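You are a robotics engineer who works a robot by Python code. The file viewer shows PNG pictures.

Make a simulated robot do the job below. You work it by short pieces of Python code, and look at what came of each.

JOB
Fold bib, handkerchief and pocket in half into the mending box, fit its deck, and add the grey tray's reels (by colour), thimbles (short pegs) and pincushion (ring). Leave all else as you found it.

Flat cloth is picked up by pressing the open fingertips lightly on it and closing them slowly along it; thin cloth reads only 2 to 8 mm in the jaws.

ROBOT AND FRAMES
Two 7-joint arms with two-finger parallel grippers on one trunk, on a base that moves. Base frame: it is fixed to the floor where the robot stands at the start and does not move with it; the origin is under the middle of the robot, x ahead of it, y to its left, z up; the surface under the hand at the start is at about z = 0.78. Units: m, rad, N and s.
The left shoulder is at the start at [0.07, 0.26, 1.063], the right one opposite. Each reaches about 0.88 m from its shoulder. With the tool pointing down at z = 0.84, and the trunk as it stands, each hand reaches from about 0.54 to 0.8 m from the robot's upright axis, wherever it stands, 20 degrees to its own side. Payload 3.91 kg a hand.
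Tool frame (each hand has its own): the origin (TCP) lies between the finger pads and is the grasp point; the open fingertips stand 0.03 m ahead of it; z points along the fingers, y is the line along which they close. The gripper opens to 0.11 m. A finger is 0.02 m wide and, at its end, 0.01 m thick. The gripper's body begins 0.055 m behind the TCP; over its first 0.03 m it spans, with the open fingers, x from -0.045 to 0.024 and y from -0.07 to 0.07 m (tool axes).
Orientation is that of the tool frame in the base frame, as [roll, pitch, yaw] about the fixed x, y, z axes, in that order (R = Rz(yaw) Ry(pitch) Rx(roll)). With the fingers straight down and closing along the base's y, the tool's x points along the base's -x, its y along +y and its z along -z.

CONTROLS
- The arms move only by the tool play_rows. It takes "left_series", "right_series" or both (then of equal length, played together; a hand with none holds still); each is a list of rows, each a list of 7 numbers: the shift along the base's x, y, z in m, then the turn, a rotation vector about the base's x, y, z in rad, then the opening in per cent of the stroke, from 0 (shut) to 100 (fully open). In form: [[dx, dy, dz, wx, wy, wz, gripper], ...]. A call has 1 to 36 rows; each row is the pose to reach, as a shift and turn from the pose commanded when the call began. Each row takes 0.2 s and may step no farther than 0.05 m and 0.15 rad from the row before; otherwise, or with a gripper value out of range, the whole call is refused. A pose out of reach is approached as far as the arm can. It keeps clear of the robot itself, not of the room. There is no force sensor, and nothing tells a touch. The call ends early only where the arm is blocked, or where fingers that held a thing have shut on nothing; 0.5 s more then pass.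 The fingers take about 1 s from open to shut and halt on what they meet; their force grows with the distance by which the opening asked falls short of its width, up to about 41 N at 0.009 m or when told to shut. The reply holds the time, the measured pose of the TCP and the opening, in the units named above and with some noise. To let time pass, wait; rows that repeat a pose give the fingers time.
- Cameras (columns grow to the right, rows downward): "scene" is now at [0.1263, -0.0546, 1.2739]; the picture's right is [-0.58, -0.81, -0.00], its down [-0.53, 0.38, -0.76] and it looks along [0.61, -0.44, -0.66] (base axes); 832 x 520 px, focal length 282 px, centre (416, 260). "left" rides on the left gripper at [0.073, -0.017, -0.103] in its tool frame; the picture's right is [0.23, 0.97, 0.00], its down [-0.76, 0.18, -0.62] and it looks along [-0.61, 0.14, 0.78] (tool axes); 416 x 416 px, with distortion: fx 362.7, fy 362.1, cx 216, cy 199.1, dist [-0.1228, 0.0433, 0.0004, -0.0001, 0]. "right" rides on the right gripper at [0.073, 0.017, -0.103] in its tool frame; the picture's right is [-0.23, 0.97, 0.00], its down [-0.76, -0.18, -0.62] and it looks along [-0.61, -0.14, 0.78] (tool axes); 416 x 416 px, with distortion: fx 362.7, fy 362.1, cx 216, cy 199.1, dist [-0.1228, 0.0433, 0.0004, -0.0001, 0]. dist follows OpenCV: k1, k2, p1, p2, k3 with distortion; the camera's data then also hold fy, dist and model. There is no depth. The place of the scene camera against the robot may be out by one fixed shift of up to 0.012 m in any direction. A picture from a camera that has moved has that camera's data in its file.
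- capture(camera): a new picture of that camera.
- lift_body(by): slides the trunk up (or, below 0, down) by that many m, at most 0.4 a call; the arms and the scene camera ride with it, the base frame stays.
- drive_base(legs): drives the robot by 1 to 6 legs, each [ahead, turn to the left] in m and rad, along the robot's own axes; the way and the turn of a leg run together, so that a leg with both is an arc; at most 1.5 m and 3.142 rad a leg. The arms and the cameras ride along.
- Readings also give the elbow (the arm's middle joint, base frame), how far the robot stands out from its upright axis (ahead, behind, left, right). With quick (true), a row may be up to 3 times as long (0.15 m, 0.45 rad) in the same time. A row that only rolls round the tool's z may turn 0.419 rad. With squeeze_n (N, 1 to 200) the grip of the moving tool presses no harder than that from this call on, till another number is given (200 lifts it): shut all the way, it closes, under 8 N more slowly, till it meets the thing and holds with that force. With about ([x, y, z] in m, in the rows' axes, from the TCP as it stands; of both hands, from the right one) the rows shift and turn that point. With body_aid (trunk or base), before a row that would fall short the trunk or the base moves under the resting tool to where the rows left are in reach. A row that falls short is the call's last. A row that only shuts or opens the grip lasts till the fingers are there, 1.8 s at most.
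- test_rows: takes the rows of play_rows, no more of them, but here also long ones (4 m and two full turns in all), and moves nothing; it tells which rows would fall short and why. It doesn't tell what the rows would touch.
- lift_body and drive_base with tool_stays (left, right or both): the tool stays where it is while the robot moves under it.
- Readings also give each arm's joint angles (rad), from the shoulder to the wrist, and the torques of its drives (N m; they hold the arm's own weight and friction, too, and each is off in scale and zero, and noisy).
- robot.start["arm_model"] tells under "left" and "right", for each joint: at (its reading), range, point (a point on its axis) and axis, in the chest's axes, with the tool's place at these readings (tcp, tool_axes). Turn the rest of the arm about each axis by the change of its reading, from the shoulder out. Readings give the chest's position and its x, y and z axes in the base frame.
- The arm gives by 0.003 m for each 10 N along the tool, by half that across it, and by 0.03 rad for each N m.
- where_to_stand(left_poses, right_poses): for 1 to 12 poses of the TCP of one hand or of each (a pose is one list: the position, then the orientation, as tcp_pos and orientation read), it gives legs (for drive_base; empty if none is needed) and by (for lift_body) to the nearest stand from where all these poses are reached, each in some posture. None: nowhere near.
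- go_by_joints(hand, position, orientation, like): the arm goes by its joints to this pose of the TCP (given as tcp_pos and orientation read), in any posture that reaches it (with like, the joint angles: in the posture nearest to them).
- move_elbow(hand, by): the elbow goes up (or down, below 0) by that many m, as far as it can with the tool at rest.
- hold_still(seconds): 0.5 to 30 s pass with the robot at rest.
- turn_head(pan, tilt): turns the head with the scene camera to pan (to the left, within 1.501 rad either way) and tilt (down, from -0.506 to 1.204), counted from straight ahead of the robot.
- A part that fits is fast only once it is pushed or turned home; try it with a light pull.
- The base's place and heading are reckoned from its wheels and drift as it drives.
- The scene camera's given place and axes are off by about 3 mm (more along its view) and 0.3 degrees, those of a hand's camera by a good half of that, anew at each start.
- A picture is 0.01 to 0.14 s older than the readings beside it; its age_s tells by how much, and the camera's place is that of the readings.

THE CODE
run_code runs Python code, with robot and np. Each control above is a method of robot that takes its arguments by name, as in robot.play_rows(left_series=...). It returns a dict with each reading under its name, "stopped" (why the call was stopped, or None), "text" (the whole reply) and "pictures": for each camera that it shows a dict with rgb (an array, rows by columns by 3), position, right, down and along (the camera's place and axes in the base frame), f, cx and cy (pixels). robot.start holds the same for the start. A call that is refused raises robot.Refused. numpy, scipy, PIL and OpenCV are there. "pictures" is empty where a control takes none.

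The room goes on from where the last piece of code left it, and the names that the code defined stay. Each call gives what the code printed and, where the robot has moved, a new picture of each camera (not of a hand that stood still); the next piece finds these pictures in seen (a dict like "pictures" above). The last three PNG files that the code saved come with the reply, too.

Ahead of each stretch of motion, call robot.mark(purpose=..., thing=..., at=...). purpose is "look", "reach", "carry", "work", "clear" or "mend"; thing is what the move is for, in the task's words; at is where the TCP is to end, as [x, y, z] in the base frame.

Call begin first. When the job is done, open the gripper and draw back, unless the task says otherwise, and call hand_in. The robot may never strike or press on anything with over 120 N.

Request:
begin()

```text
The code runs in /workdir/runs/start0.
t: 0.0
left_tcp_pos: [0.3813, -0.0676, 1.0071]
left_orientation: [3.14, 0.0, 3.142]
left_gripper_width: 0.11
left_joint angles: [2.487, -0.161, -1.934, 1.796, -0.808, 0.759, -2.618]
left_joint torques: [13.3, 8.77, 4.44, -4.9, -0.06, -0.17, -0.15]
left_elbow: [0.303, 0.171, 1.348]
right_tcp_pos: [0.4292, -0.4698, 1.0254]
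right_orientation: [-3.142, -0.002, -3.142]
right_gripper_width: 0.11
right_joint angles: [-0.323, 2.353, 0.377, 1.874, -1.251, 0.674, 2.267]
right_joint torques: [13.1, 9.76, 6.14, -4.26, -0.03, -0.07, -0.1]
right_elbow: [0.185, -0.52, 1.314]
trunk travel left (down, up): [-0.573, 0.367]
robot x, y, heading: [-0.0002, 0.0001, 0.007]
stands out: [0.48, 0.28, 0.32, 0.6]
chest position: [0.0001, -0.0003, 1.0624]
chest axes: [[1.0, 0.0, -0.0001], [0.0, 1.0, 0.0003], [0.0001, -0.0003, 1.0]]
head pan, tilt: [-0.62, 0.716]
at 0 s; pictures: scene, right, left
```

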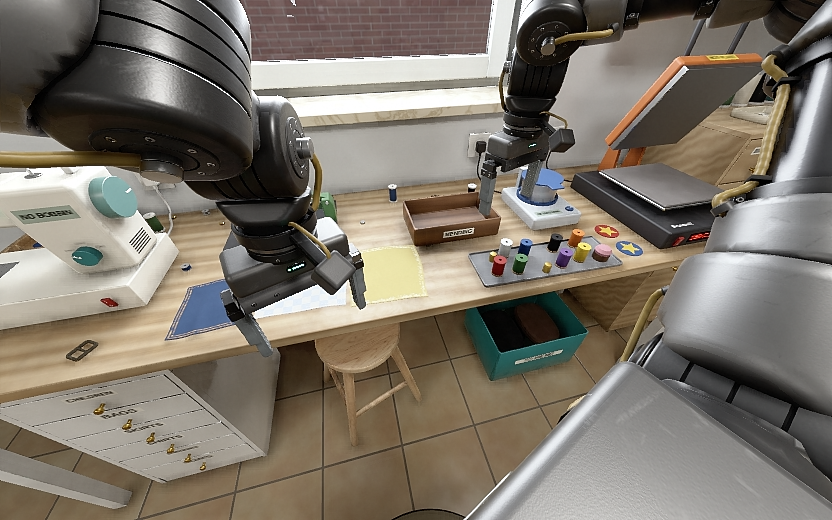

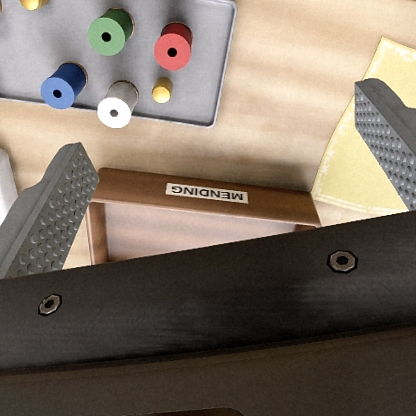

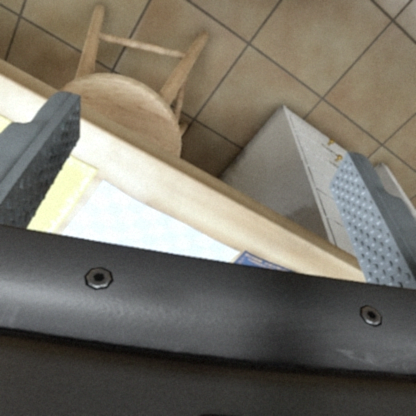

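```python
import numpy as np, cv2
from PIL import Image
s=robot.start
print(s.keys())
for k,v in s.items():
    if k not in('pictures','text'): print(k,v)
P=s['pictures']
for c in P:
    print(c,{k:v for k,v in P[c].items() if k!='rgb'})
im=Image.fromarray(P['scene']['rgb'])
im.crop((380,130,680,330)).resize((1500,1000),Image.LANCZOS).save('a.png')
im.crop((130,170,450,370)).resize((1600,1000),Image.LANCZOS).save('b.png')
```

```text
dict_keys(['stopped', 'text', 't', 'left_tcp_pos', 'left_orientation', 'left_gripper_width', 'left_joint angles', 'left_joint torques', 'left_elbow', 'right_tcp_pos', 'right_orientation', 'right_gripper_width', 'right_joint angles', 'right_joint torques', 'right_elbow', 'trunk travel left (down, up)', 'robot x, y, heading', 'stands out', 'chest position', 'chest axes', 'head pan, tilt', 'pictures', 'arm_model'])
stopped None
t 0.0
left_tcp_pos [0.3813, -0.0676, 1.0071]
left_orientation [3.14, 0.0, 3.142]
left_gripper_width 0.11
left_joint angles [2.487, -0.161, -1.934, 1.796, -0.808, 0.759, -2.618]
left_joint torques [13.3, 8.77, 4.44, -4.9, -0.06, -0.17, -0.15]
left_elbow [0.303, 0.171, 1.348]
right_tcp_pos [0.4292, -0.4698, 1.0254]
right_orientation [-3.142, -0.002, -3.142]
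right_gripper_width 0.11
right_joint angles [-0.323, 2.353, 0.377, 1.874, -1.251, 0.674, 2.267]
right_joint torques [13.1, 9.76, 6.14, -4.26, -0.03, -0.07, -0.1]
right_elbow [0.185, -0.52, 1.314]
trunk travel left (down, up) [-0.573, 0.367]
robot x, y, heading [-0.0002, 0.0001, 0.007]
stands out [0.48, 0.28, 0.32, 0.6]
chest position [0.0001, -0.0003, 1.0624]
chest axes [[1.0, 0.0, -0.0001], [0.0, 1.0, 0.0003], [0.0001, -0.0003, 1.0]]
head pan, tilt [-0.62, 0.716]
arm_model {'left': {'at': [2.48727, -0.16127, -1.93365, 1.79559, -0.80879, 0.75922, -2.61887], 'range': [[-1.15192, 2.96706], [-0.40143, 2.56563], [-2.56563, 2.56563], [0.03491, 2.51327], [-1.46608, 1.46608], [-2.00713, 2.00713], [-3.00197, 3.00197]], 'point': [[0.0698, 0.1881, 0.0], [0.0698, 0.2604, 0.0], [0.138, 0.2422, 0.0889], [0.303, 0.1711, 0.286], [0.3345, -0.0406, 0.1911], [0.3808, -0.0672, 0.1349], [0.3808, -0.0671, 0.0799]], 'axis': [[0.0, -1.0, 0.0003], [-0.7936, 0.0002, 0.6085], [-0.6006, 0.1603, -0.7833], [0.7766, 0.3502, -0.5238], [-0.6279, 0.3621, -0.6889], [0.4988, 0.8667, 0.0009], [-0.0011, -0.0004, 1.0]], 'slides': [False, False, False, False, False, False, False], 'tcp': [0.381, -0.0671, -0.0551], 'tool_axes': [[-1.0, -0.0006, -0.0011], [-0.0006, 1.0, 0.0004], [0.0011, 0.0004, -1.0]]}, 'right': {'at': [-0.32289, 2.3534, 0.37612, 1.87483, -1.25175, 0.67387, 2.26753], 'range': [[-1.15192, 2.96706], [-0.40143, 2.56563], [-2.56563, 2.56563], [0.03491, 2.51327], [-1.46608, 1.46608], [-2.00713, 2.00713], [-3.00197, 3.00197]], 'point': [[0.0698, -0.1875, 0.0001], [0.0698, -0.2599, 0.0002], [0.0952, -0.3403, 0.0761], [0.1844, -0.5201, 0.2518], [0.398, -0.4321, 0.214], [0.429, -0.4692, 0.1534], [0.429, -0.4692, 0.0984]], 'axis': [[0.0, -1.0, 0.0003], [-0.9484, 0.0001, 0.3171], [0.2236, -0.7089, 0.6689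], [-0.1392, 0.656, 0.7418], [0.5022, -0.5988, 0.6239], [0.7667, 0.642, -0.001], [-0.0008, -0.0005, -1.0]], 'slides': [False, False, False, False, False, False, False], 'tcp': [0.4289, -0.4693, -0.0366], 'tool_axes': [[-1.0, -0.0002, 0.0008], [-0.0002, 1.0, -0.0005], [-0.0008, -0.0005, -1.0]]}}
scene {'position': array([ 0.1263, -0.0546,  1.2739]), 'right': array([-5.807e-01, -8.141e-01, -1.000e-04]), 'down': array([-0.5338,  0.3808, -0.755 ]), 'along': array([ 0.6147, -0.4384, -0.6557]), 'f': 282.5, 'cx': 416.0, 'cy': 260.0, 'age_s': 0.043}
right {'position': array([ 0.3572, -0.4522,  1.1301]), 'right': array([ 2.250e-01,  9.744e-01, -8.000e-04]), 'down': array([ 0.7634, -0.1757,  0.6216]), 'along': array([ 0.6056, -0.1405, -0.7832]), 'f': 362.7, 'cx': 216.0, 'cy': 199.1, 'fy': 362.1, 'dist': array([-1.228e-01,  4.330e-02,  4.000e-04, -1.000e-04,  0.000e+00]), 'model': 'radial', 'age_s': 0.047}
left {'position': array([ 0.3094, -0.0854,  1.1103]), 'right': array([-2.300e-01,  9.732e-01,  4.000e-04]), 'down': array([0.7614, 0.1795, 0.623 ]), 'along': array([ 0.6062,  0.1436, -0.7822]), 'f': 362.7, 'cx': 216.0, 'cy': 199.1, 'fy': 362.1, 'dist': array([-1.228e-01,  4.330e-02,  4.000e-04, -1.000e-04,  0.000e+00]), 'model': 'radial', 'age_s': 0.02}
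at 0 s; pictures: a.png, b.png
```

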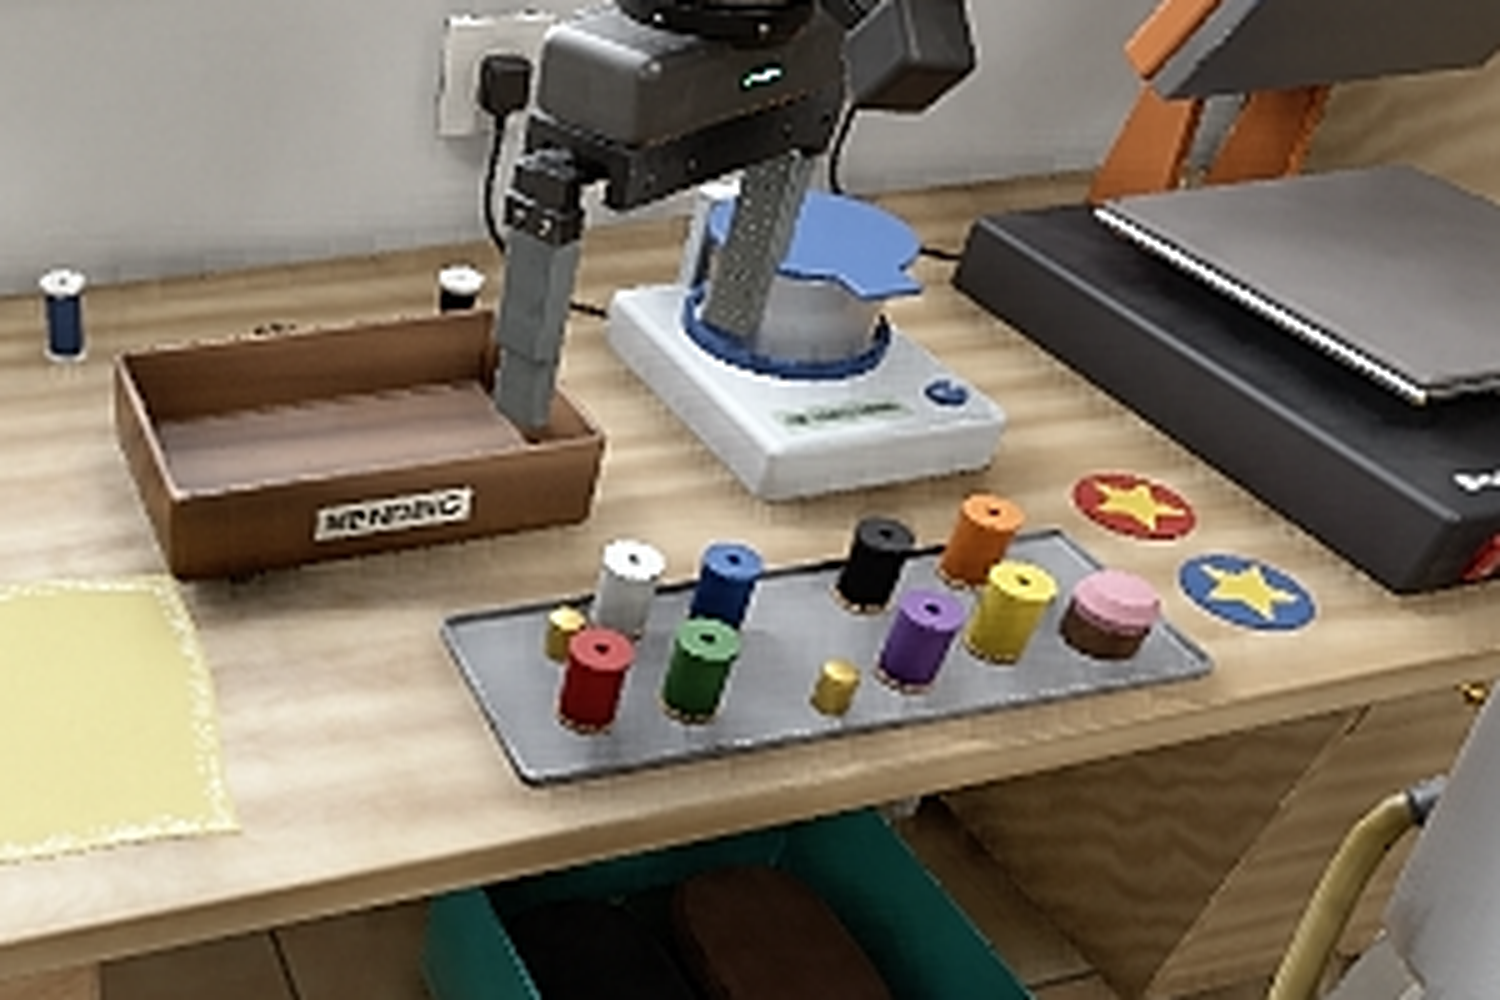

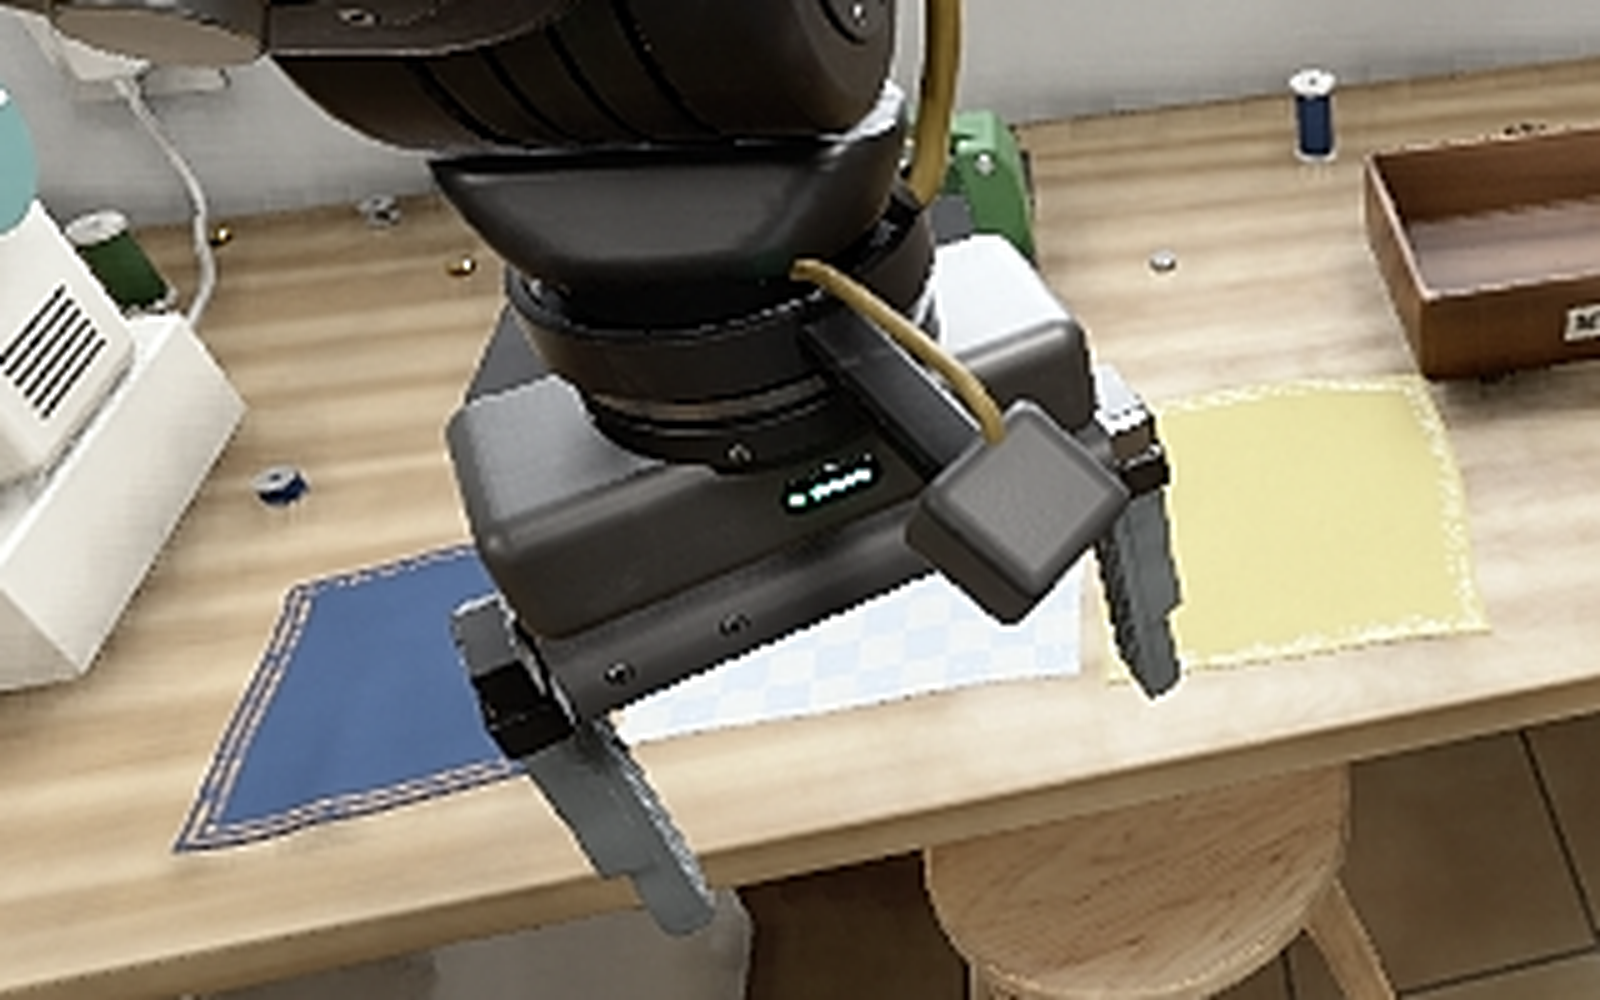

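```python
from scipy.spatial.transform import Rotation as Rot
def ray(p,u,v):
    u=np.atleast_1d(np.array(u,float));v=np.atleast_1d(np.array(v,float))
    if 'dist' in p:
        K=np.array([[p['f'],0,p['cx']],[0,p['fy'],p['cy']],[0,0,1]])
        n=cv2.undistortPoints(np.stack([u,v],-1).reshape(-1,1,2),K,np.array(p['dist'])).reshape(-1,2)
        x,y=n[:,0],n[:,1]
    else:
        x=(u-p['cx'])/p['f'];y=(v-p['cy'])/p['f']
    d=x[:,None]*np.array(p['right'])+y[:,None]*np.array(p['down'])+np.array(p['along'])
    return d
def bp(p,u,v,z=0.78):
    d=ray(p,u,v);o=np.array(p['position'])
    r=o+d*((z-o[2])/d[:,2])[:,None]
    return r[0] if len(r)==1 else r
def proj(p,X):
    X=np.array(X,float);q=X-np.array(p['position'])
    a=q@np.array(p['along']);x=q@np.array(p['right'])/a;y=q@np.array(p['down'])/a
    if 'dist' in p:
        k1,k2,p1,p2,k3=p['dist'];r2=x*x+y*y
        f=1+k1*r2+k2*r2**2+k3*r2**3
        xd=x*f+2*p1*x*y+p2*(r2+2*x*x);yd=y*f+p1*(r2+2*y*y)+2*p2*x*y
        u=p['f']*xd+p['cx'];v=p['fy']*yd+p['cy']
        bad=(a<=0)|(r2>1.5)
    else:
        u=p['f']*x+p['cx'];v=p['f']*y+p['cy'];bad=a<=0
    u=np.where(bad,-1e4,u);v=np.where(bad,-1e4,v)
    return np.stack([u,v],-1)
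def ortho(p,x0,x1,y0,y1,z=0.78,res=0.001,grid=0.05,name=None):
    # picture: up = +x, right = -y
    xs=np.arange(x1,x0,-res);ys=np.arange(y1,y0,-res)
    X,Y=np.meshgrid(xs,ys,indexing='ij')
    uv=proj(p,np.stack([X,Y,np.full_like(X,z)],-1)).astype(np.float32)
    im=cv2.remap(np.ascontiguousarray(p['rgb']),uv[...,0],uv[...,1],cv2.INTER_CUBIC)
    if grid:
        ov=im.copy()
        for g in np.arange(np.ceil(x0/grid)*grid,x1,grid):
            r=int(round((x1-g)/res));cv2.line(ov,(0,r),(im.shape[1],r),(255,0,0),1)
        for g in np.arange(np.ceil(y0/grid)*grid,y1,grid):
            c=int(round((y1-g)/res));cv2.line(ov,(c,0),(c,im.shape[0]),(255,0,0),1)
        im=cv2.addWeighted(ov,0.3,im,0.7,0)
        for g in np.arange(np.ceil(x0/grid)*grid,x1,grid):
            r=int(round((x1-g)/res));cv2.putText(im,'%.2f'%g,(2,r-2),0,0.4,(255,0,0),1)
        for g in np.arange(np.ceil(y0/grid)*grid,y1,grid):
            c=int(round((y1-g)/res));cv2.putText(im,'%.2f'%g,(c+2,12),0,0.4,(255,0,0),1)
    if name: Image.fromarray(im).save(name)
    return im
S0=P['scene']
ortho(S0,0.1,1.0,-1.0,0.45,name='a.png');
```

```text
at 0 s; pictures: a.png
```

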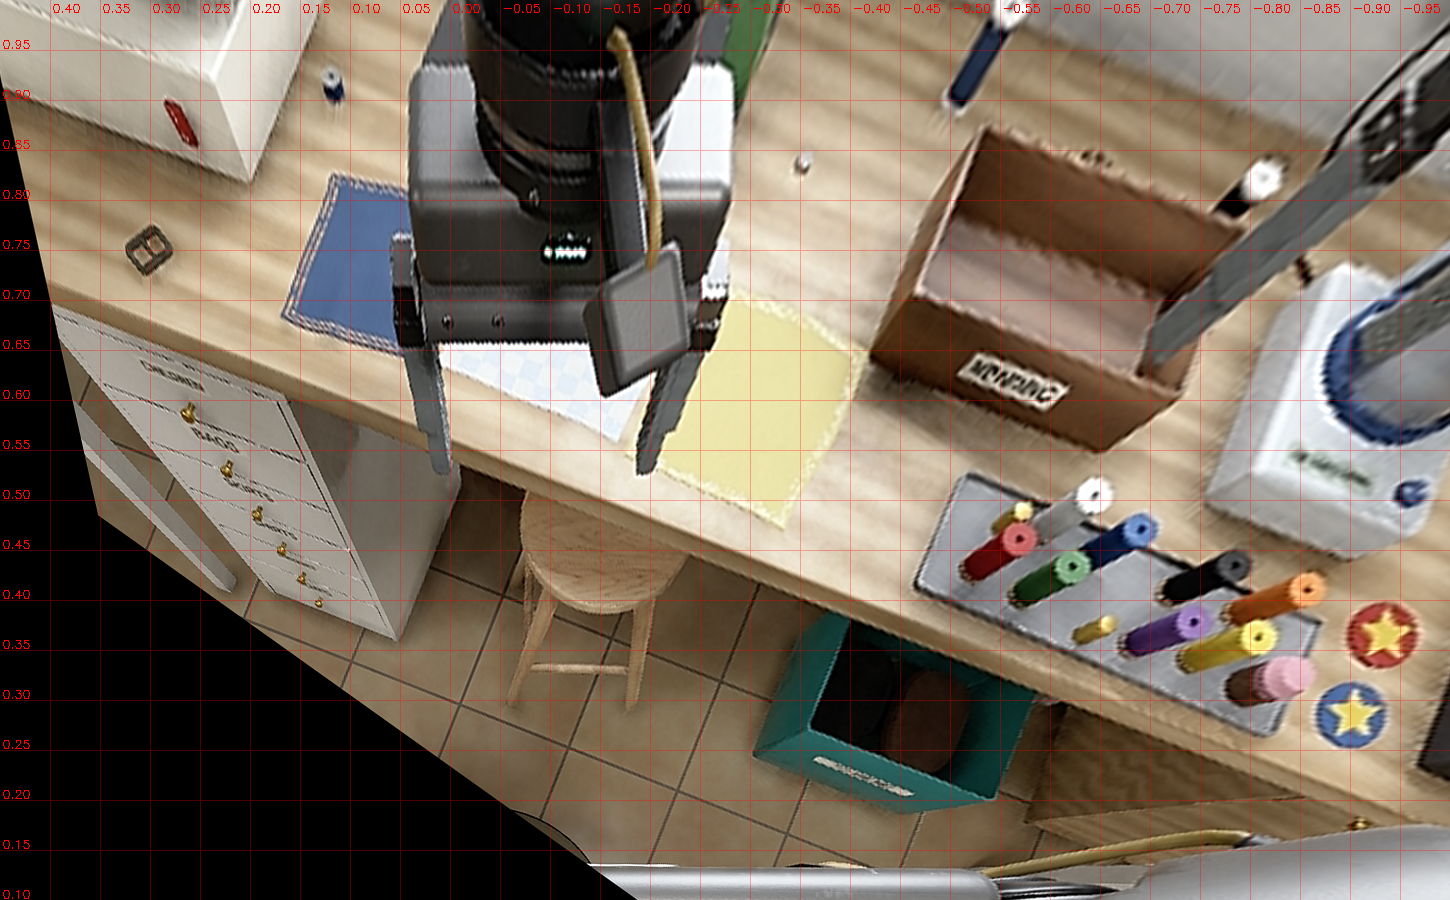

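```python
def zoom(p,box,k,name=None,step=None):
    im=Image.fromarray(p['rgb']).crop(box).resize(((box[2]-box[0])*k,(box[3]-box[1])*k),Image.BICUBIC)
    im=np.array(im)
    if step:
        for u in range((box[0]//step+1)*step,box[2],step):
            c=int((u-box[0]+0.5)*k);cv2.line(im,(c,0),(c,8),(255,0,0),1);cv2.putText(im,str(u),(c-12,20),0,0.4,(255,0,0),1)
        for v in range((box[1]//step+1)*step,box[3],step):
            r=int((v-box[1]+0.5)*k);cv2.line(im,(0,r),(8,r),(255,0,0),1);cv2.putText(im,str(v),(10,r+4),0,0.4,(255,0,0),1)
    if name: Image.fromarray(im).save(name)
    return im
def tri(obs):
    A=np.zeros((3,3));b=np.zeros(3)
    for p,u,v in obs:
        d=ray(p,u,v)[0];d/=np.linalg.norm(d);M=np.eye(3)-np.outer(d,d);A+=M;b+=M@np.array(p['position'])
    X=np.linalg.solve(A,b)
    return X,[np.round(proj(p,X)-[u,v],1) for p,u,v in obs]
zoom(P['right'],(0,0,416,280),4,'a.png',20);zoom(P['left'],(0,60,416,300),4,'b.png',20)
zoom(S0,(200,150,440,330),6,'c.png',20);
R0=P['right'];L0=P['left']
```

```text
at 0 s; pictures: a.png, b.png, c.png
```

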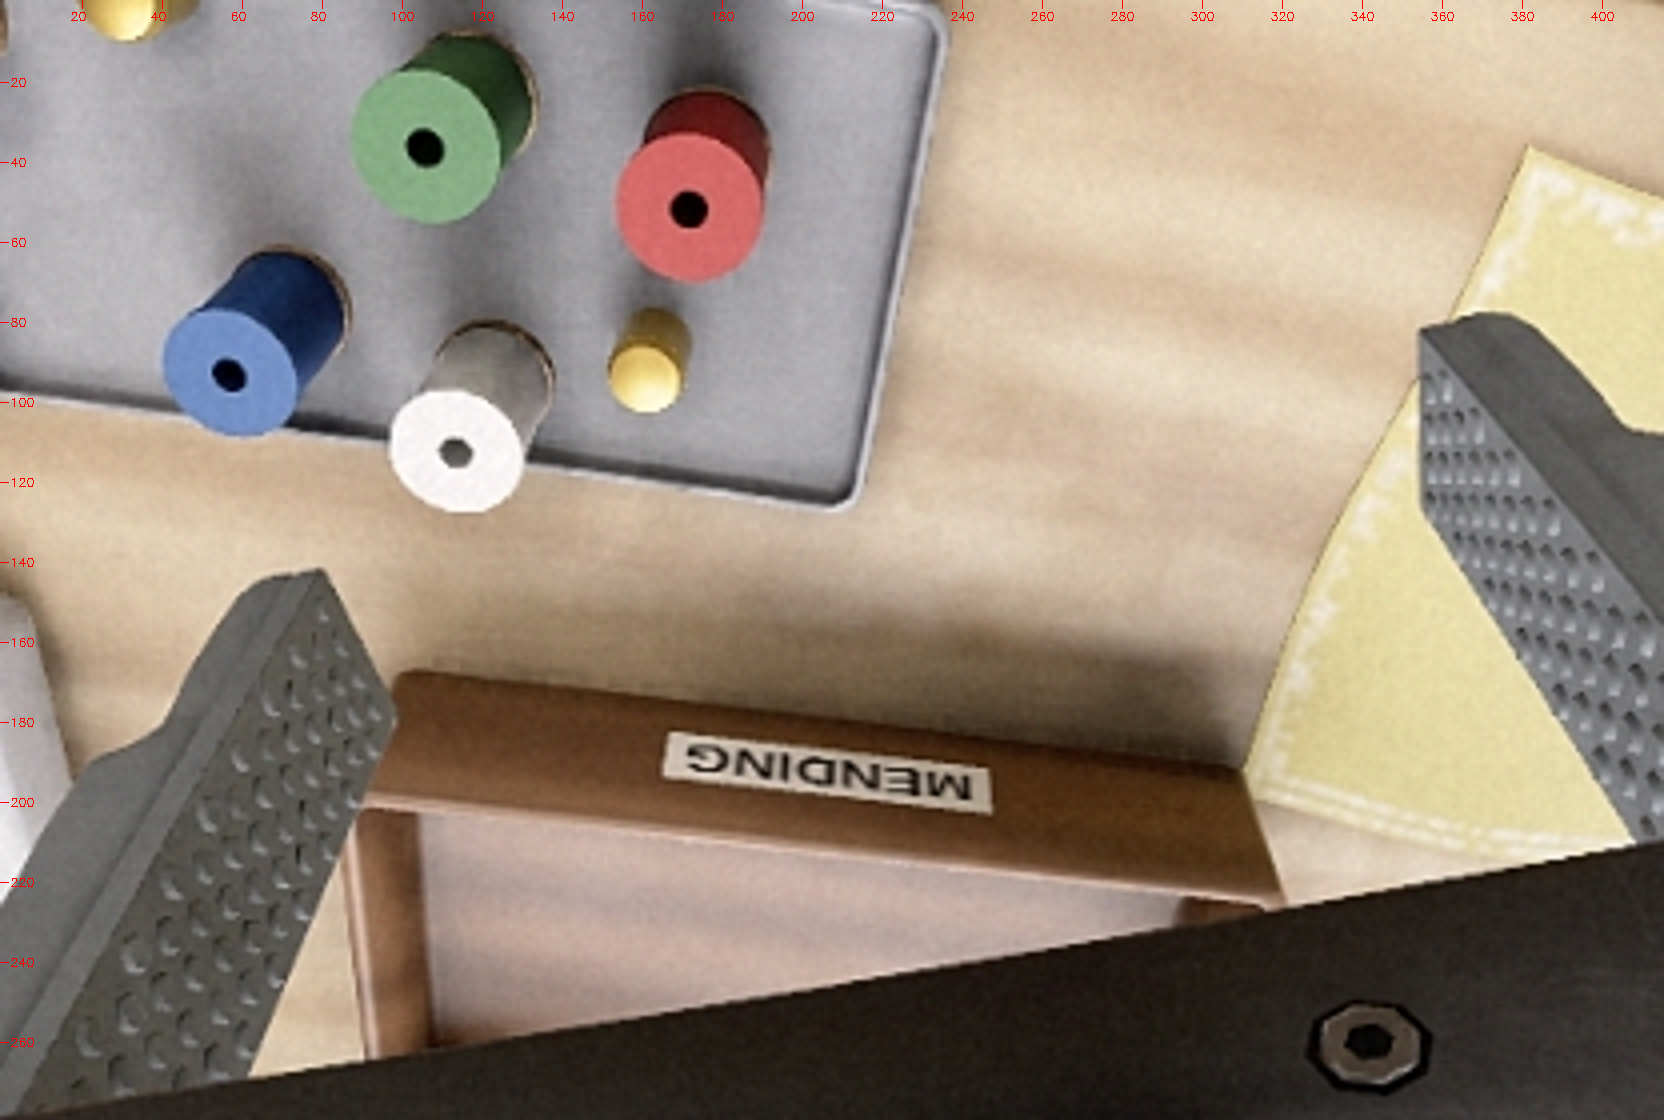

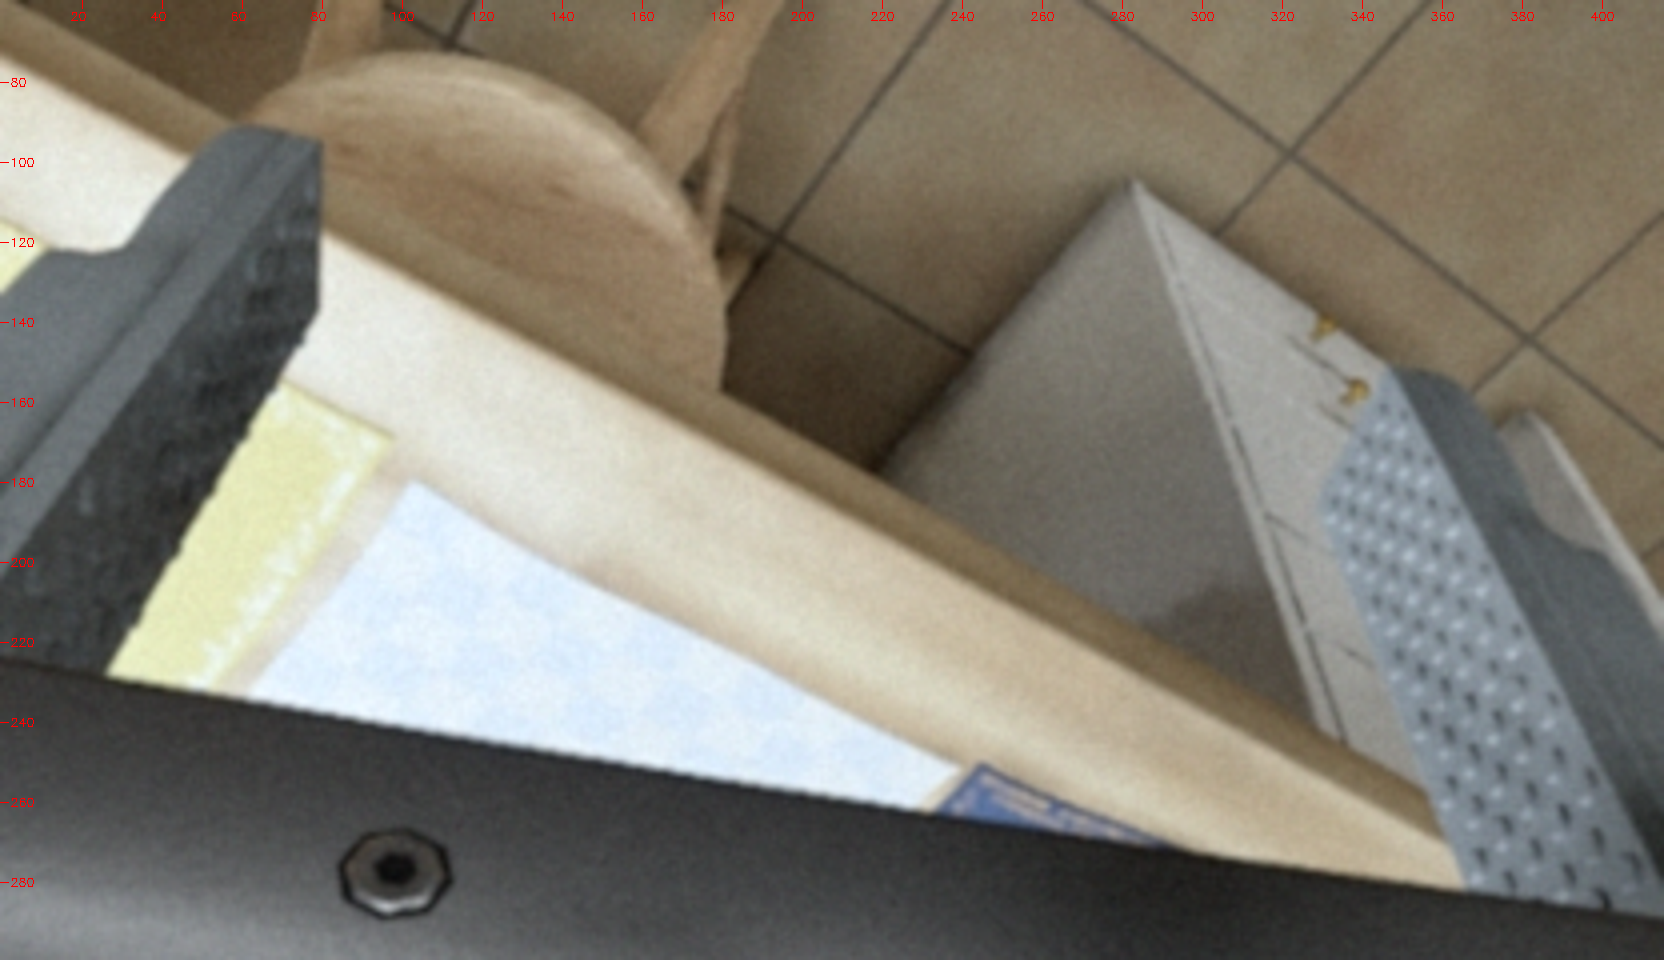

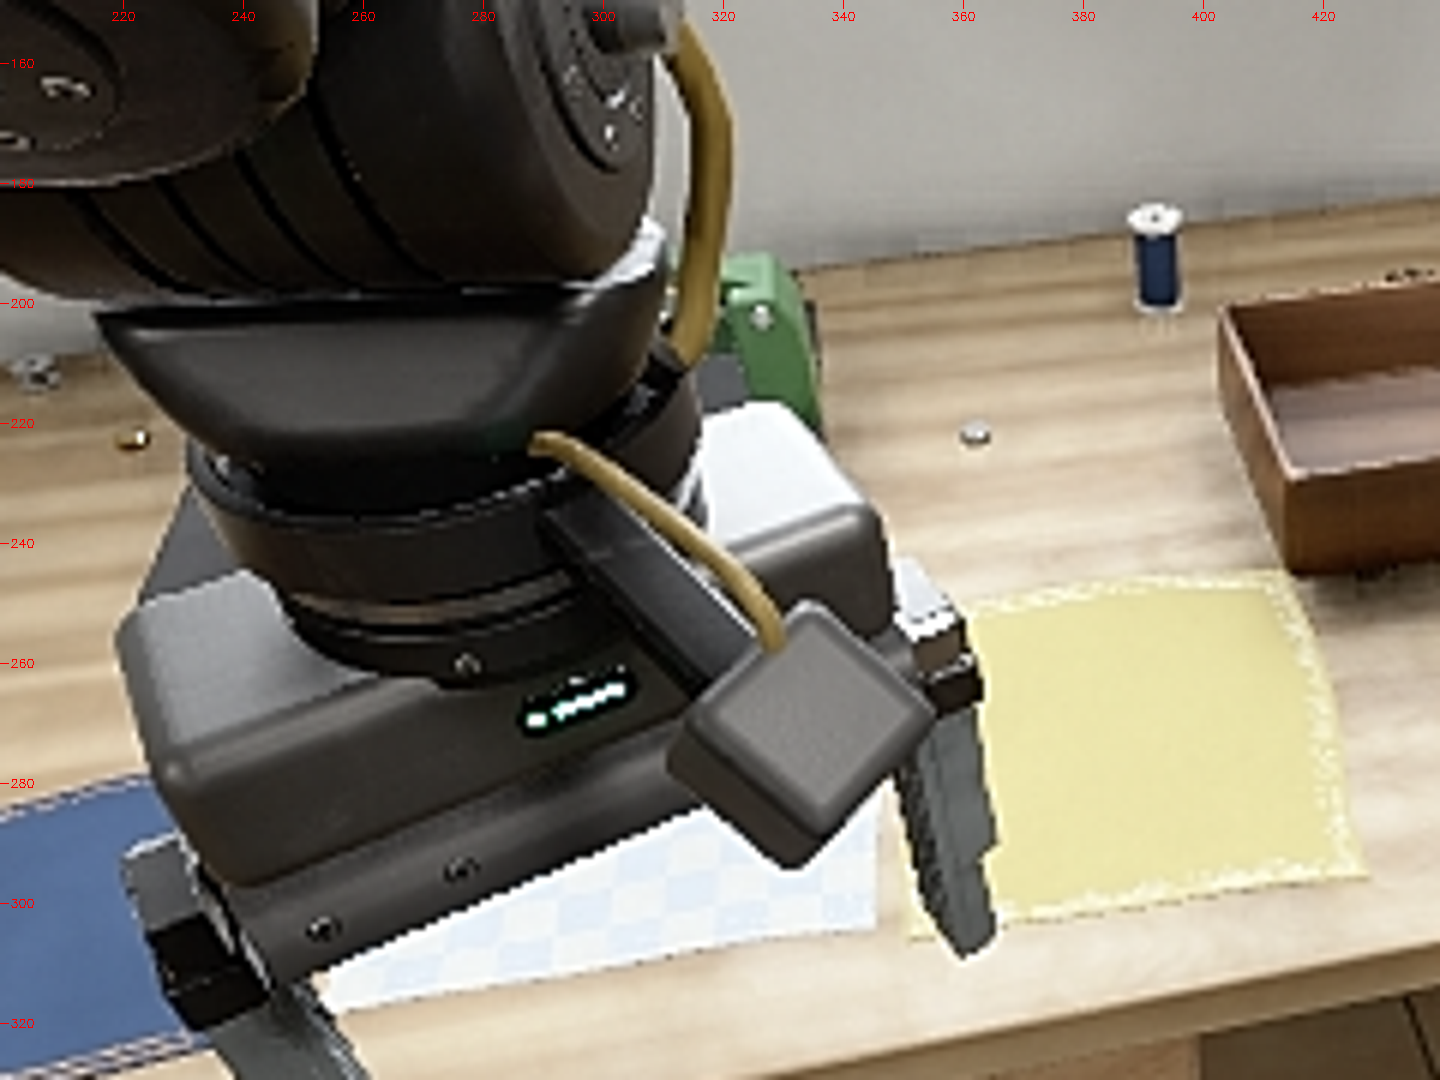

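```python
def za(x,y): return (380+x/5-0.5,130+y/5-0.5)
print('bib corner',tri([(S0,427.2,295.3),(R0,381.5,36)]))
print('bib corner2',tri([(S0,350.5,305.8),(L0,97.5,168.3)]))
print('hank corner',tri([(S0,345.3,304),(L0,102.3,179.3)]))
print('red',tri([(S0,*za(602,650)),(R0,171.7,51.8)]))
print('green',tri([(S0,*za(707,638)),(R0,105.8,36.3)]))
print('white',tri([(S0,*za(635,560)),(R0,113.4,112.5)]))
print('blue',tri([(S0,*za(733,560)),(R0,56.8,93.2)]))
print('box top FL',tri([(S0,*za(176,500)),(R0,319.5,224)]))
print('box bot FL',tri([(S0,*za(177,578)),(R0,310,192)]))
print('box bot FR',tri([(S0,*za(588,520)),(R0,98.5,167)]))
for n,(x,y) in dict(FL=(176,500),FR=(604,437),BL=(117,355)).items(): print(n,bp(S0,*za(x,y),0.835))
print('stool legs',bp(S0,353,445,0),bp(S0,419,401,0),'bin',bp(S0,492,380,0),bp(S0,572,357,0),'cab',bp(S0,267,456,0),bp(S0,155,482,0))
print('edge',bp(S0,0,396),bp(S0,430,309),bp(S0,680,258))
```

```text
bib corner (array([ 0.46510968, -0.32539861,  0.79341671]), [array([-0.7, -0.6]), array([-1.1, -2.2])])
bib corner2 (array([ 0.59644241, -0.18186805,  0.72151553]), [array([-2.2,  1.2]), array([-4.7, -0.7])])
hank corner (array([ 0.63179596, -0.17981574,  0.69660934]), [array([-2. ,  0.9]), array([-4. , -0.8])])
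red (array([ 0.42606747, -0.50711789,  0.83771103]), [array([-1.8, -0.8]), array([-3.8, -4.5])])
green (array([ 0.40241954, -0.55400143,  0.83740235]), [array([-1.8, -0.5]), array([-4.3, -3.9])])
white (array([ 0.4627291 , -0.57122768,  0.84038073]), [array([-1.8, -0.8]), array([-3.9, -4.3])])
blue (array([ 0.43528344, -0.61433667,  0.83723286]), [array([-1.9, -0.4]), array([-4.7, -3.7])])
box top FL (array([ 0.62513971, -0.40471915,  0.85262127]), [array([-0.5, -0.8]), array([-0.7, -2.1])])
box bot FL (array([ 0.62313539, -0.40411492,  0.80172533]), [array([-0.3, -0.5]), array([-0.5, -1.2])])
box bot FR (array([ 0.53519687, -0.62854388,  0.79945602]), [array([-1.3, -0.8]), array([-2.6, -3.1])])
FL [ 0.64226349 -0.41826939  0.835     ]
FR [ 0.55083858 -0.65498979  0.835     ]
BL [ 0.79263858 -0.47951593  0.835     ]
stool legs [ 0.56341157 -0.06287966  0.        ] [ 0.54837701 -0.37165503  0.        ] bin [ 0.42862437 -0.70125828  0.        ] [ 0.28048213 -1.10881612  0.        ] cab [0.72101129 0.22101516 0.        ] [0.87266035 0.570652   0.        ]
edge [0.71413966 0.40281214 0.78      ] [ 0.43603643 -0.31370767  0.78      ] [ 0.18386215 -0.96721687  0.78      ]
at 0 s; pictures: none, as the robot has not moved
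```

```python
from scipy.optimize import least_squares
AM=s['arm_model']
def fk(h,q,full=False):
    m=AM[h];R=np.eye(3);t=np.zeros(3);pts=[];axs=[]
    for i in range(7):
        a=np.array(m['axis'][i]);a=a/np.linalg.norm(a);p=np.array(m['point'][i])
        pts.append(R@p+t);axs.append(R@a)
        Ri=Rot.from_rotvec(a*(q[i]-m['at'][i])).as_matrix()
        t=R@(p-Ri@p)+t;R=R@Ri
    T=R@np.array(m['tcp'])+t;Rt=R@np.array(m['tool_axes']).T
    if full: return T,Rt,np.array(pts),np.array(axs)
    return T,Rt
def Rdown(phi,tilt=0,roll=0):
    # tool x points to azimuth phi, fingers down; tilt>0 leans the wrist toward +tool x
    x=np.array([np.cos(phi),np.sin(phi),0]);z=np.array([0,0,-1.]);y=np.cross(z,x)
    R=np.stack([x,y,z],1)
    return R@Rot.from_euler('y',-tilt).as_matrix()@Rot.from_euler('x',roll).as_matrix()
def ik(h,p,R,q0,w=1e-3,it=80):
    rg=np.array(AM[h]['range']);lo=rg[:,0]+0.03;hi=rg[:,1]-0.03
    q=np.clip(np.array(q0,float),lo,hi)
    for k in range(it):
        T,Rt,pts,axs=fk(h,q,True)
        e=np.r_[p-T,0.3*Rot.from_matrix(R@Rt.T).as_rotvec()]
        if np.linalg.norm(e)<2e-4: break
        J=np.vstack([np.cross(axs,T-pts).T,0.3*axs.T])
        free=np.ones(7,bool)
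        for _ in range(3):
            Jf=J*free
            dq=Jf.T@np.linalg.solve(Jf@Jf.T+w*np.eye(6),e)
            b=((q+dq<lo)&(q<=lo+1e-6))|((q+dq>hi)&(q>=hi-1e-6))
            if not (b&free).any():break
            free&=~b
        n=np.abs(dq).max()
        if n>0.3:dq*=0.3/n
        q=np.clip(q+dq,lo,hi)
    return q,np.linalg.norm(e)
def margin(h,q):
    rg=np.array(AM[h]['range']);return np.minimum(q-rg[:,0],rg[:,1]-q).min()
rng=np.random.default_rng(0)
def best(h,p,R,n=14):
    rg=np.array(AM[h]['range']);out=[]
    for k in range(n):
        q0=AM[h]['at'] if k==0 else rng.uniform(rg[:,0],rg[:,1])
        q,e=ik(h,np.array(p),R,q0,it=50)
        if e<1e-3: out.append((margin(h,q),q))
    out.sort(key=lambda a:-a[0]);return out
import time;t0=time.time()
for h,y,phi in(('left',0.06,np.pi/2),('right',-0.06,-np.pi/2)):
  for x in(0.5,0.7):
    for dz in(-0.25,-0.4):
        o=best(h,[x,y,dz],Rdown(phi))
        print(h,x,dz,len(o))
        for m,q in o[:3]: print('   ',round(m,2),np.round(q,2),np.round(fk(h,q,True)[2][3],2))
print(time.time()-t0)
```

```text
left 0.5 -0.25 1
    0.18 [ 1.79  0.14 -1.86  1.7  -1.28  0.19  1.56] [0.44 0.28 0.08]
left 0.5 -0.4 2
    0.19 [ 1.43  0.12 -1.84  1.49 -1.28 -0.12  1.38] [ 0.44  0.28 -0.06]
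    0.03 [ 1.78 -0.12 -2.54  1.61 -0.58  0.18  1.72] [0.44 0.2  0.05]
left 0.7 -0.25 1
    0.04 [ 1.29 -0.36 -0.24  0.38  0.86 -1.74 -2.01] [ 0.42  0.12 -0.07]
left 0.7 -0.4 0
right 0.5 -0.25 3
    0.21 [ 2.08 -0.02 -2.36  1.78 -0.71  0.36  1.75] [ 0.41 -0.23  0.17]
    0.04 [ 1.71  0.15 -1.72  1.68 -1.42  0.12  1.53] [ 0.45 -0.29  0.05]
    0.03 [ 1.7   0.15 -1.71  1.68 -1.44  0.11  1.52] [ 0.45 -0.29  0.04]
right 0.5 -0.4 4
    0.31 [ 1.5   0.09 -1.98  1.52 -1.16 -0.05  1.43] [ 0.45 -0.27 -0.04]
    0.17 [ 1.42  0.12 -1.82  1.49 -1.29 -0.13  1.37] [ 0.44 -0.28 -0.07]
    0.05 [ 1.33  0.14 -1.66  1.46 -1.42 -0.22  1.32] [ 0.44 -0.28 -0.09]
right 0.7 -0.25 2
    0.18 [ 1.33 -0.22  0.05  0.31 -0.89 -1.7  -0.48] [ 0.44 -0.18 -0.06]
    0.12 [ 1.13 -0.28 -0.21  0.73  0.23 -1.89 -1.45] [ 0.41 -0.15 -0.13]
right 0.7 -0.4 0
1.9960296154022217
at 0 s; pictures: none, as the robot has not moved
```

```python
def ikm(h,p,R,q0,steps=25):
    # ik, then null-space climb on the limit margin
    rg=np.array(AM[h]['range']);mid=rg.mean(1);half=(rg[:,1]-rg[:,0])/2
    q,e=ik(h,np.array(p,float),R,q0,it=40)
    if e>1e-3: return q,e
    for k in range(steps):
        T,Rt,pts,axs=fk(h,q,True)
        J=np.vstack([np.cross(axs,T-pts).T,0.3*axs.T])
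        nv=np.linalg.svd(J)[2][-1]
        g=-1/(q-rg[:,0])**3+1/(rg[:,1]-q)**3; g[3]*=0.3
        d=-np.sign(g@nv)*nv*0.15*(0.85**k)
        q2,e2=ik(h,np.array(p,float),R,q+d,it=5)
        if e2<1e-3:q,e=q2,e2
    return q,e
qn=np.array([2.0,0,-2.2,1.7,-0.8,0.4,1.7])
for dz in(-0.08,-0.16,-0.24,-0.32):
    print('dz',dz,' y= -0.2 ... 0.4')
    for x in(0.72,0.68,0.64,0.58,0.52,0.46,0.40):
        row=[]
        for y in(-0.2,-0.1,0,0.1,0.2,0.3,0.4):
            q,e=ikm('left',[x,y,dz],Rdown(np.pi/2,0.12),qn,10)
            row.append('%.2f'%margin('left',q) if e<1e-3 else ' -- ')
        print(x,' '.join(row))
```

```text
dz -0.08  y= -0.2 ... 0.4
0.72  --   --   --   --   --   --   -- 
0.68  --   --   --  0.04 0.11  --   -- 
0.64  --   --  0.15 0.31 0.28 0.20 0.08
0.58  --  0.04 0.32 0.41 0.36 0.26 0.18
0.52  --  0.16 0.41 0.46 0.39 0.30 0.19
0.46  --  0.22 0.47 0.51 0.44 0.30 0.18
0.4  --  0.25 0.50 0.33 0.24 0.25 0.15
dz -0.16  y= -0.2 ... 0.4
0.72  --   --   --   --   --   --   -- 
0.68  --   --   --  0.24 0.28 0.23  -- 
0.64  --   --  0.21 0.36 0.35 0.30 0.21
0.58  --  0.06 0.35 0.44 0.38 0.33 0.24
0.52  --  0.18 0.43 0.48 0.42 0.32 0.24
0.46  --  0.22 0.46 0.48 0.41 0.32 0.24
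0.4  --  0.23 0.46 0.27 0.18 0.19 0.20
dz -0.24  y= -0.2 ... 0.4
0.72  --   --   --   --   --   --   -- 
0.68  --   --  0.03 0.31 0.35 0.30 0.19
0.64  --   --  0.22 0.41 0.39 0.34 0.31
0.58  --  0.07 0.36 0.45 0.42 0.36 0.33
0.52  --  0.17 0.42 0.48 0.42 0.39 0.31
0.46  --  0.21 0.44 0.49 0.42 0.37 0.29
0.4  --  0.21 0.43 0.28 0.19 0.20 0.27
dz -0.32  y= -0.2 ... 0.4
0.72  --   --   --   --   --   --   -- 
0.68  --   --   --  0.33 0.38 0.37 0.24
0.64  --   --  0.20 0.41 0.43 0.41 0.37
0.58  --  0.04 0.35 0.46 0.43 0.44 0.39
0.52  --  0.16 0.42 0.47 0.44 0.42 0.38
0.46  --  0.20 0.43 0.46 0.45 0.41 0.35
0.4  --  0.19 0.41 0.36 0.27 0.28 0.35
at 0 s; pictures: none, as the robot has not moved
```

```python
def rpy(R): return Rot.from_matrix(R).as_euler('xyz')
def Rof(o): return Rot.from_euler('xyz',o).as_matrix()
ready={}
for h,sg in(('left',1),('right',-1)):
    p=np.array([0.42,0.26*sg,1.03-1.0624]);R=Rdown(sg*np.pi/2,0.12)
    q,e=ikm(h,p,R,qn);ready[h]=(p,R,q)
    print(h,np.round(q,2),e,margin(h,q),np.round(fk(h,q,True)[2][3],2))
    q0=np.array(AM[h]['at'])
    for a in np.linspace(0,1,9):
        T,Rt,pts,_=fk(h,q0+a*(q-q0),True);print('   ',np.round(T+[0,0,1.0624],2),np.round(Rt[:,2],2),np.round(pts[3]+[0,0,1.0624],2))
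print(bp(S0,428,510,0.3),bp(S0,395,519,0.3),bp(S0,462,518,0.3))
```

```text
left [ 2.56  0.69 -2.15  2.14 -1.13  0.7   1.42] 0.0001319582853318289 0.3338895921768388 [0.25 0.48 0.25]
    [ 0.38 -0.07  1.01] [ 0.  0. -1.] [0.3  0.17 1.35]
    [ 0.4  -0.03  1.02] [ 0.02 -0.01 -1.  ] [0.31 0.21 1.36]
    [0.42 0.02 1.04] [ 0.03 -0.02 -1.  ] [0.31 0.25 1.36]
    [0.43 0.06 1.04] [ 0.04 -0.04 -1.  ] [0.3  0.29 1.36]
    [0.44 0.1  1.05] [ 0.04 -0.05 -1.  ] [0.3  0.33 1.36]
    [0.44 0.15 1.05] [ 0.04 -0.06 -1.  ] [0.29 0.37 1.35]
    [0.44 0.19 1.05] [ 0.03 -0.08 -1.  ] [0.28 0.41 1.34]
    [0.43 0.22 1.04] [ 0.02 -0.1  -1.  ] [0.27 0.45 1.33]
    [0.42 0.26 1.03] [ 0.   -0.12 -0.99] [0.25 0.48 1.31]
right [ 2.56  0.69 -2.15  2.14 -1.13  0.7   1.41] 0.00013188601604490453 0.33338248519276736 [ 0.25 -0.48  0.25]
    [ 0.43 -0.47  1.03] [-0. -0. -1.] [ 0.18 -0.52  1.31]
    [ 0.37 -0.53  1.02] [ 0.12  0.17 -0.98] [ 0.09 -0.58  1.27]
    [ 0.35 -0.53  0.97] [ 0.2   0.38 -0.9 ] [ 0.05 -0.62  1.19]
    [ 0.37 -0.48  0.93] [ 0.21  0.58 -0.79] [ 0.06 -0.64  1.11]
    [ 0.4  -0.41  0.92] [ 0.13  0.71 -0.69] [ 0.12 -0.64  1.06]
    [ 0.42 -0.33  0.94] [-0.01  0.74 -0.68] [ 0.19 -0.62  1.06]
    [ 0.42 -0.27  0.96] [-0.11  0.63 -0.77] [ 0.26 -0.58  1.12]
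    [ 0.42 -0.24  0.99] [-0.11  0.41 -0.9 ] [ 0.28 -0.54  1.21]
    [ 0.42 -0.26  1.03] [ 0.    0.12 -0.99] [ 0.25 -0.48  1.31]
[ 0.21284574 -0.15464242  0.3       ] [ 0.24802722 -0.0753802   0.3       ] [ 0.14992842 -0.21617833  0.3       ]
at 0 s; pictures: none, as the robot has not moved
```

```python
def show(r,keys=('t','stopped','left_tcp_pos','left_orientation','left_gripper_width','left_joint angles','right_tcp_pos','right_orientation','right_gripper_width','right_joint angles','robot x, y, heading','chest position')):
    for k in keys:
        if k in r: print(k,r[k])
p,R,q=ready['left']
robot.mark(purpose='reach',thing='bib',at=[0.42,0.26,1.03])
r=robot.go_by_joints(hand='left',position=[0.42,0.26,1.03],orientation=list(rpy(R)),like=list(q))
show(r)
```

```text
t 4.9
stopped None
left_tcp_pos [0.4201, 0.2601, 1.0296]
left_orientation [3.142, 0.126, 1.569]
left_gripper_width 0.11
left_joint angles [2.512, 0.717, -2.068, 2.135, -1.201, 0.688, 1.408]
right_tcp_pos [0.4293, -0.4698, 1.0253]
right_orientation [-3.142, -0.002, -3.142]
right_gripper_width 0.11
right_joint angles [-0.323, 2.353, 0.375, 1.873, -1.251, 0.674, 2.265]
robot x, y, heading [-0.0002, 0.0001, 0.007]
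chest position [0.0001, -0.0, 1.0622]
at 5 s; pictures: scene, left
```

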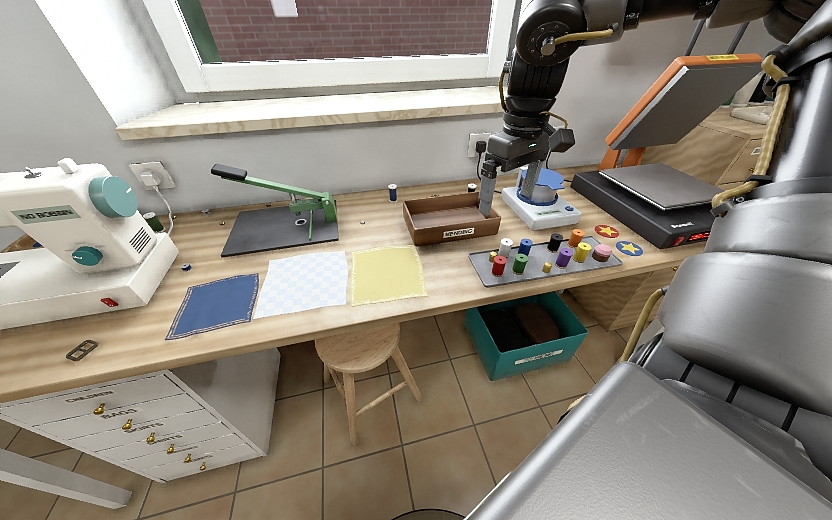

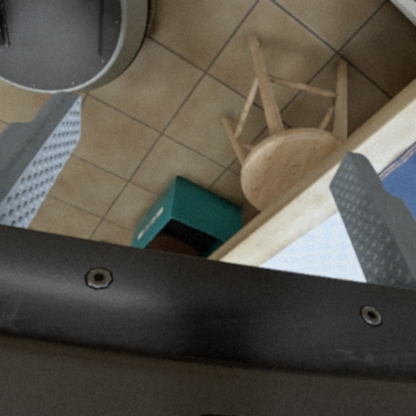

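```python
S1=seen['scene']
zoom(S1,(620,40,832,260),5,'a.png',20);zoom(S1,(0,140,440,500),3,'b.png',20);zoom(S1,(440,240,700,400),5,'c.png',20);
```

```text
at 5 s; pictures: a.png, b.png, c.png
```

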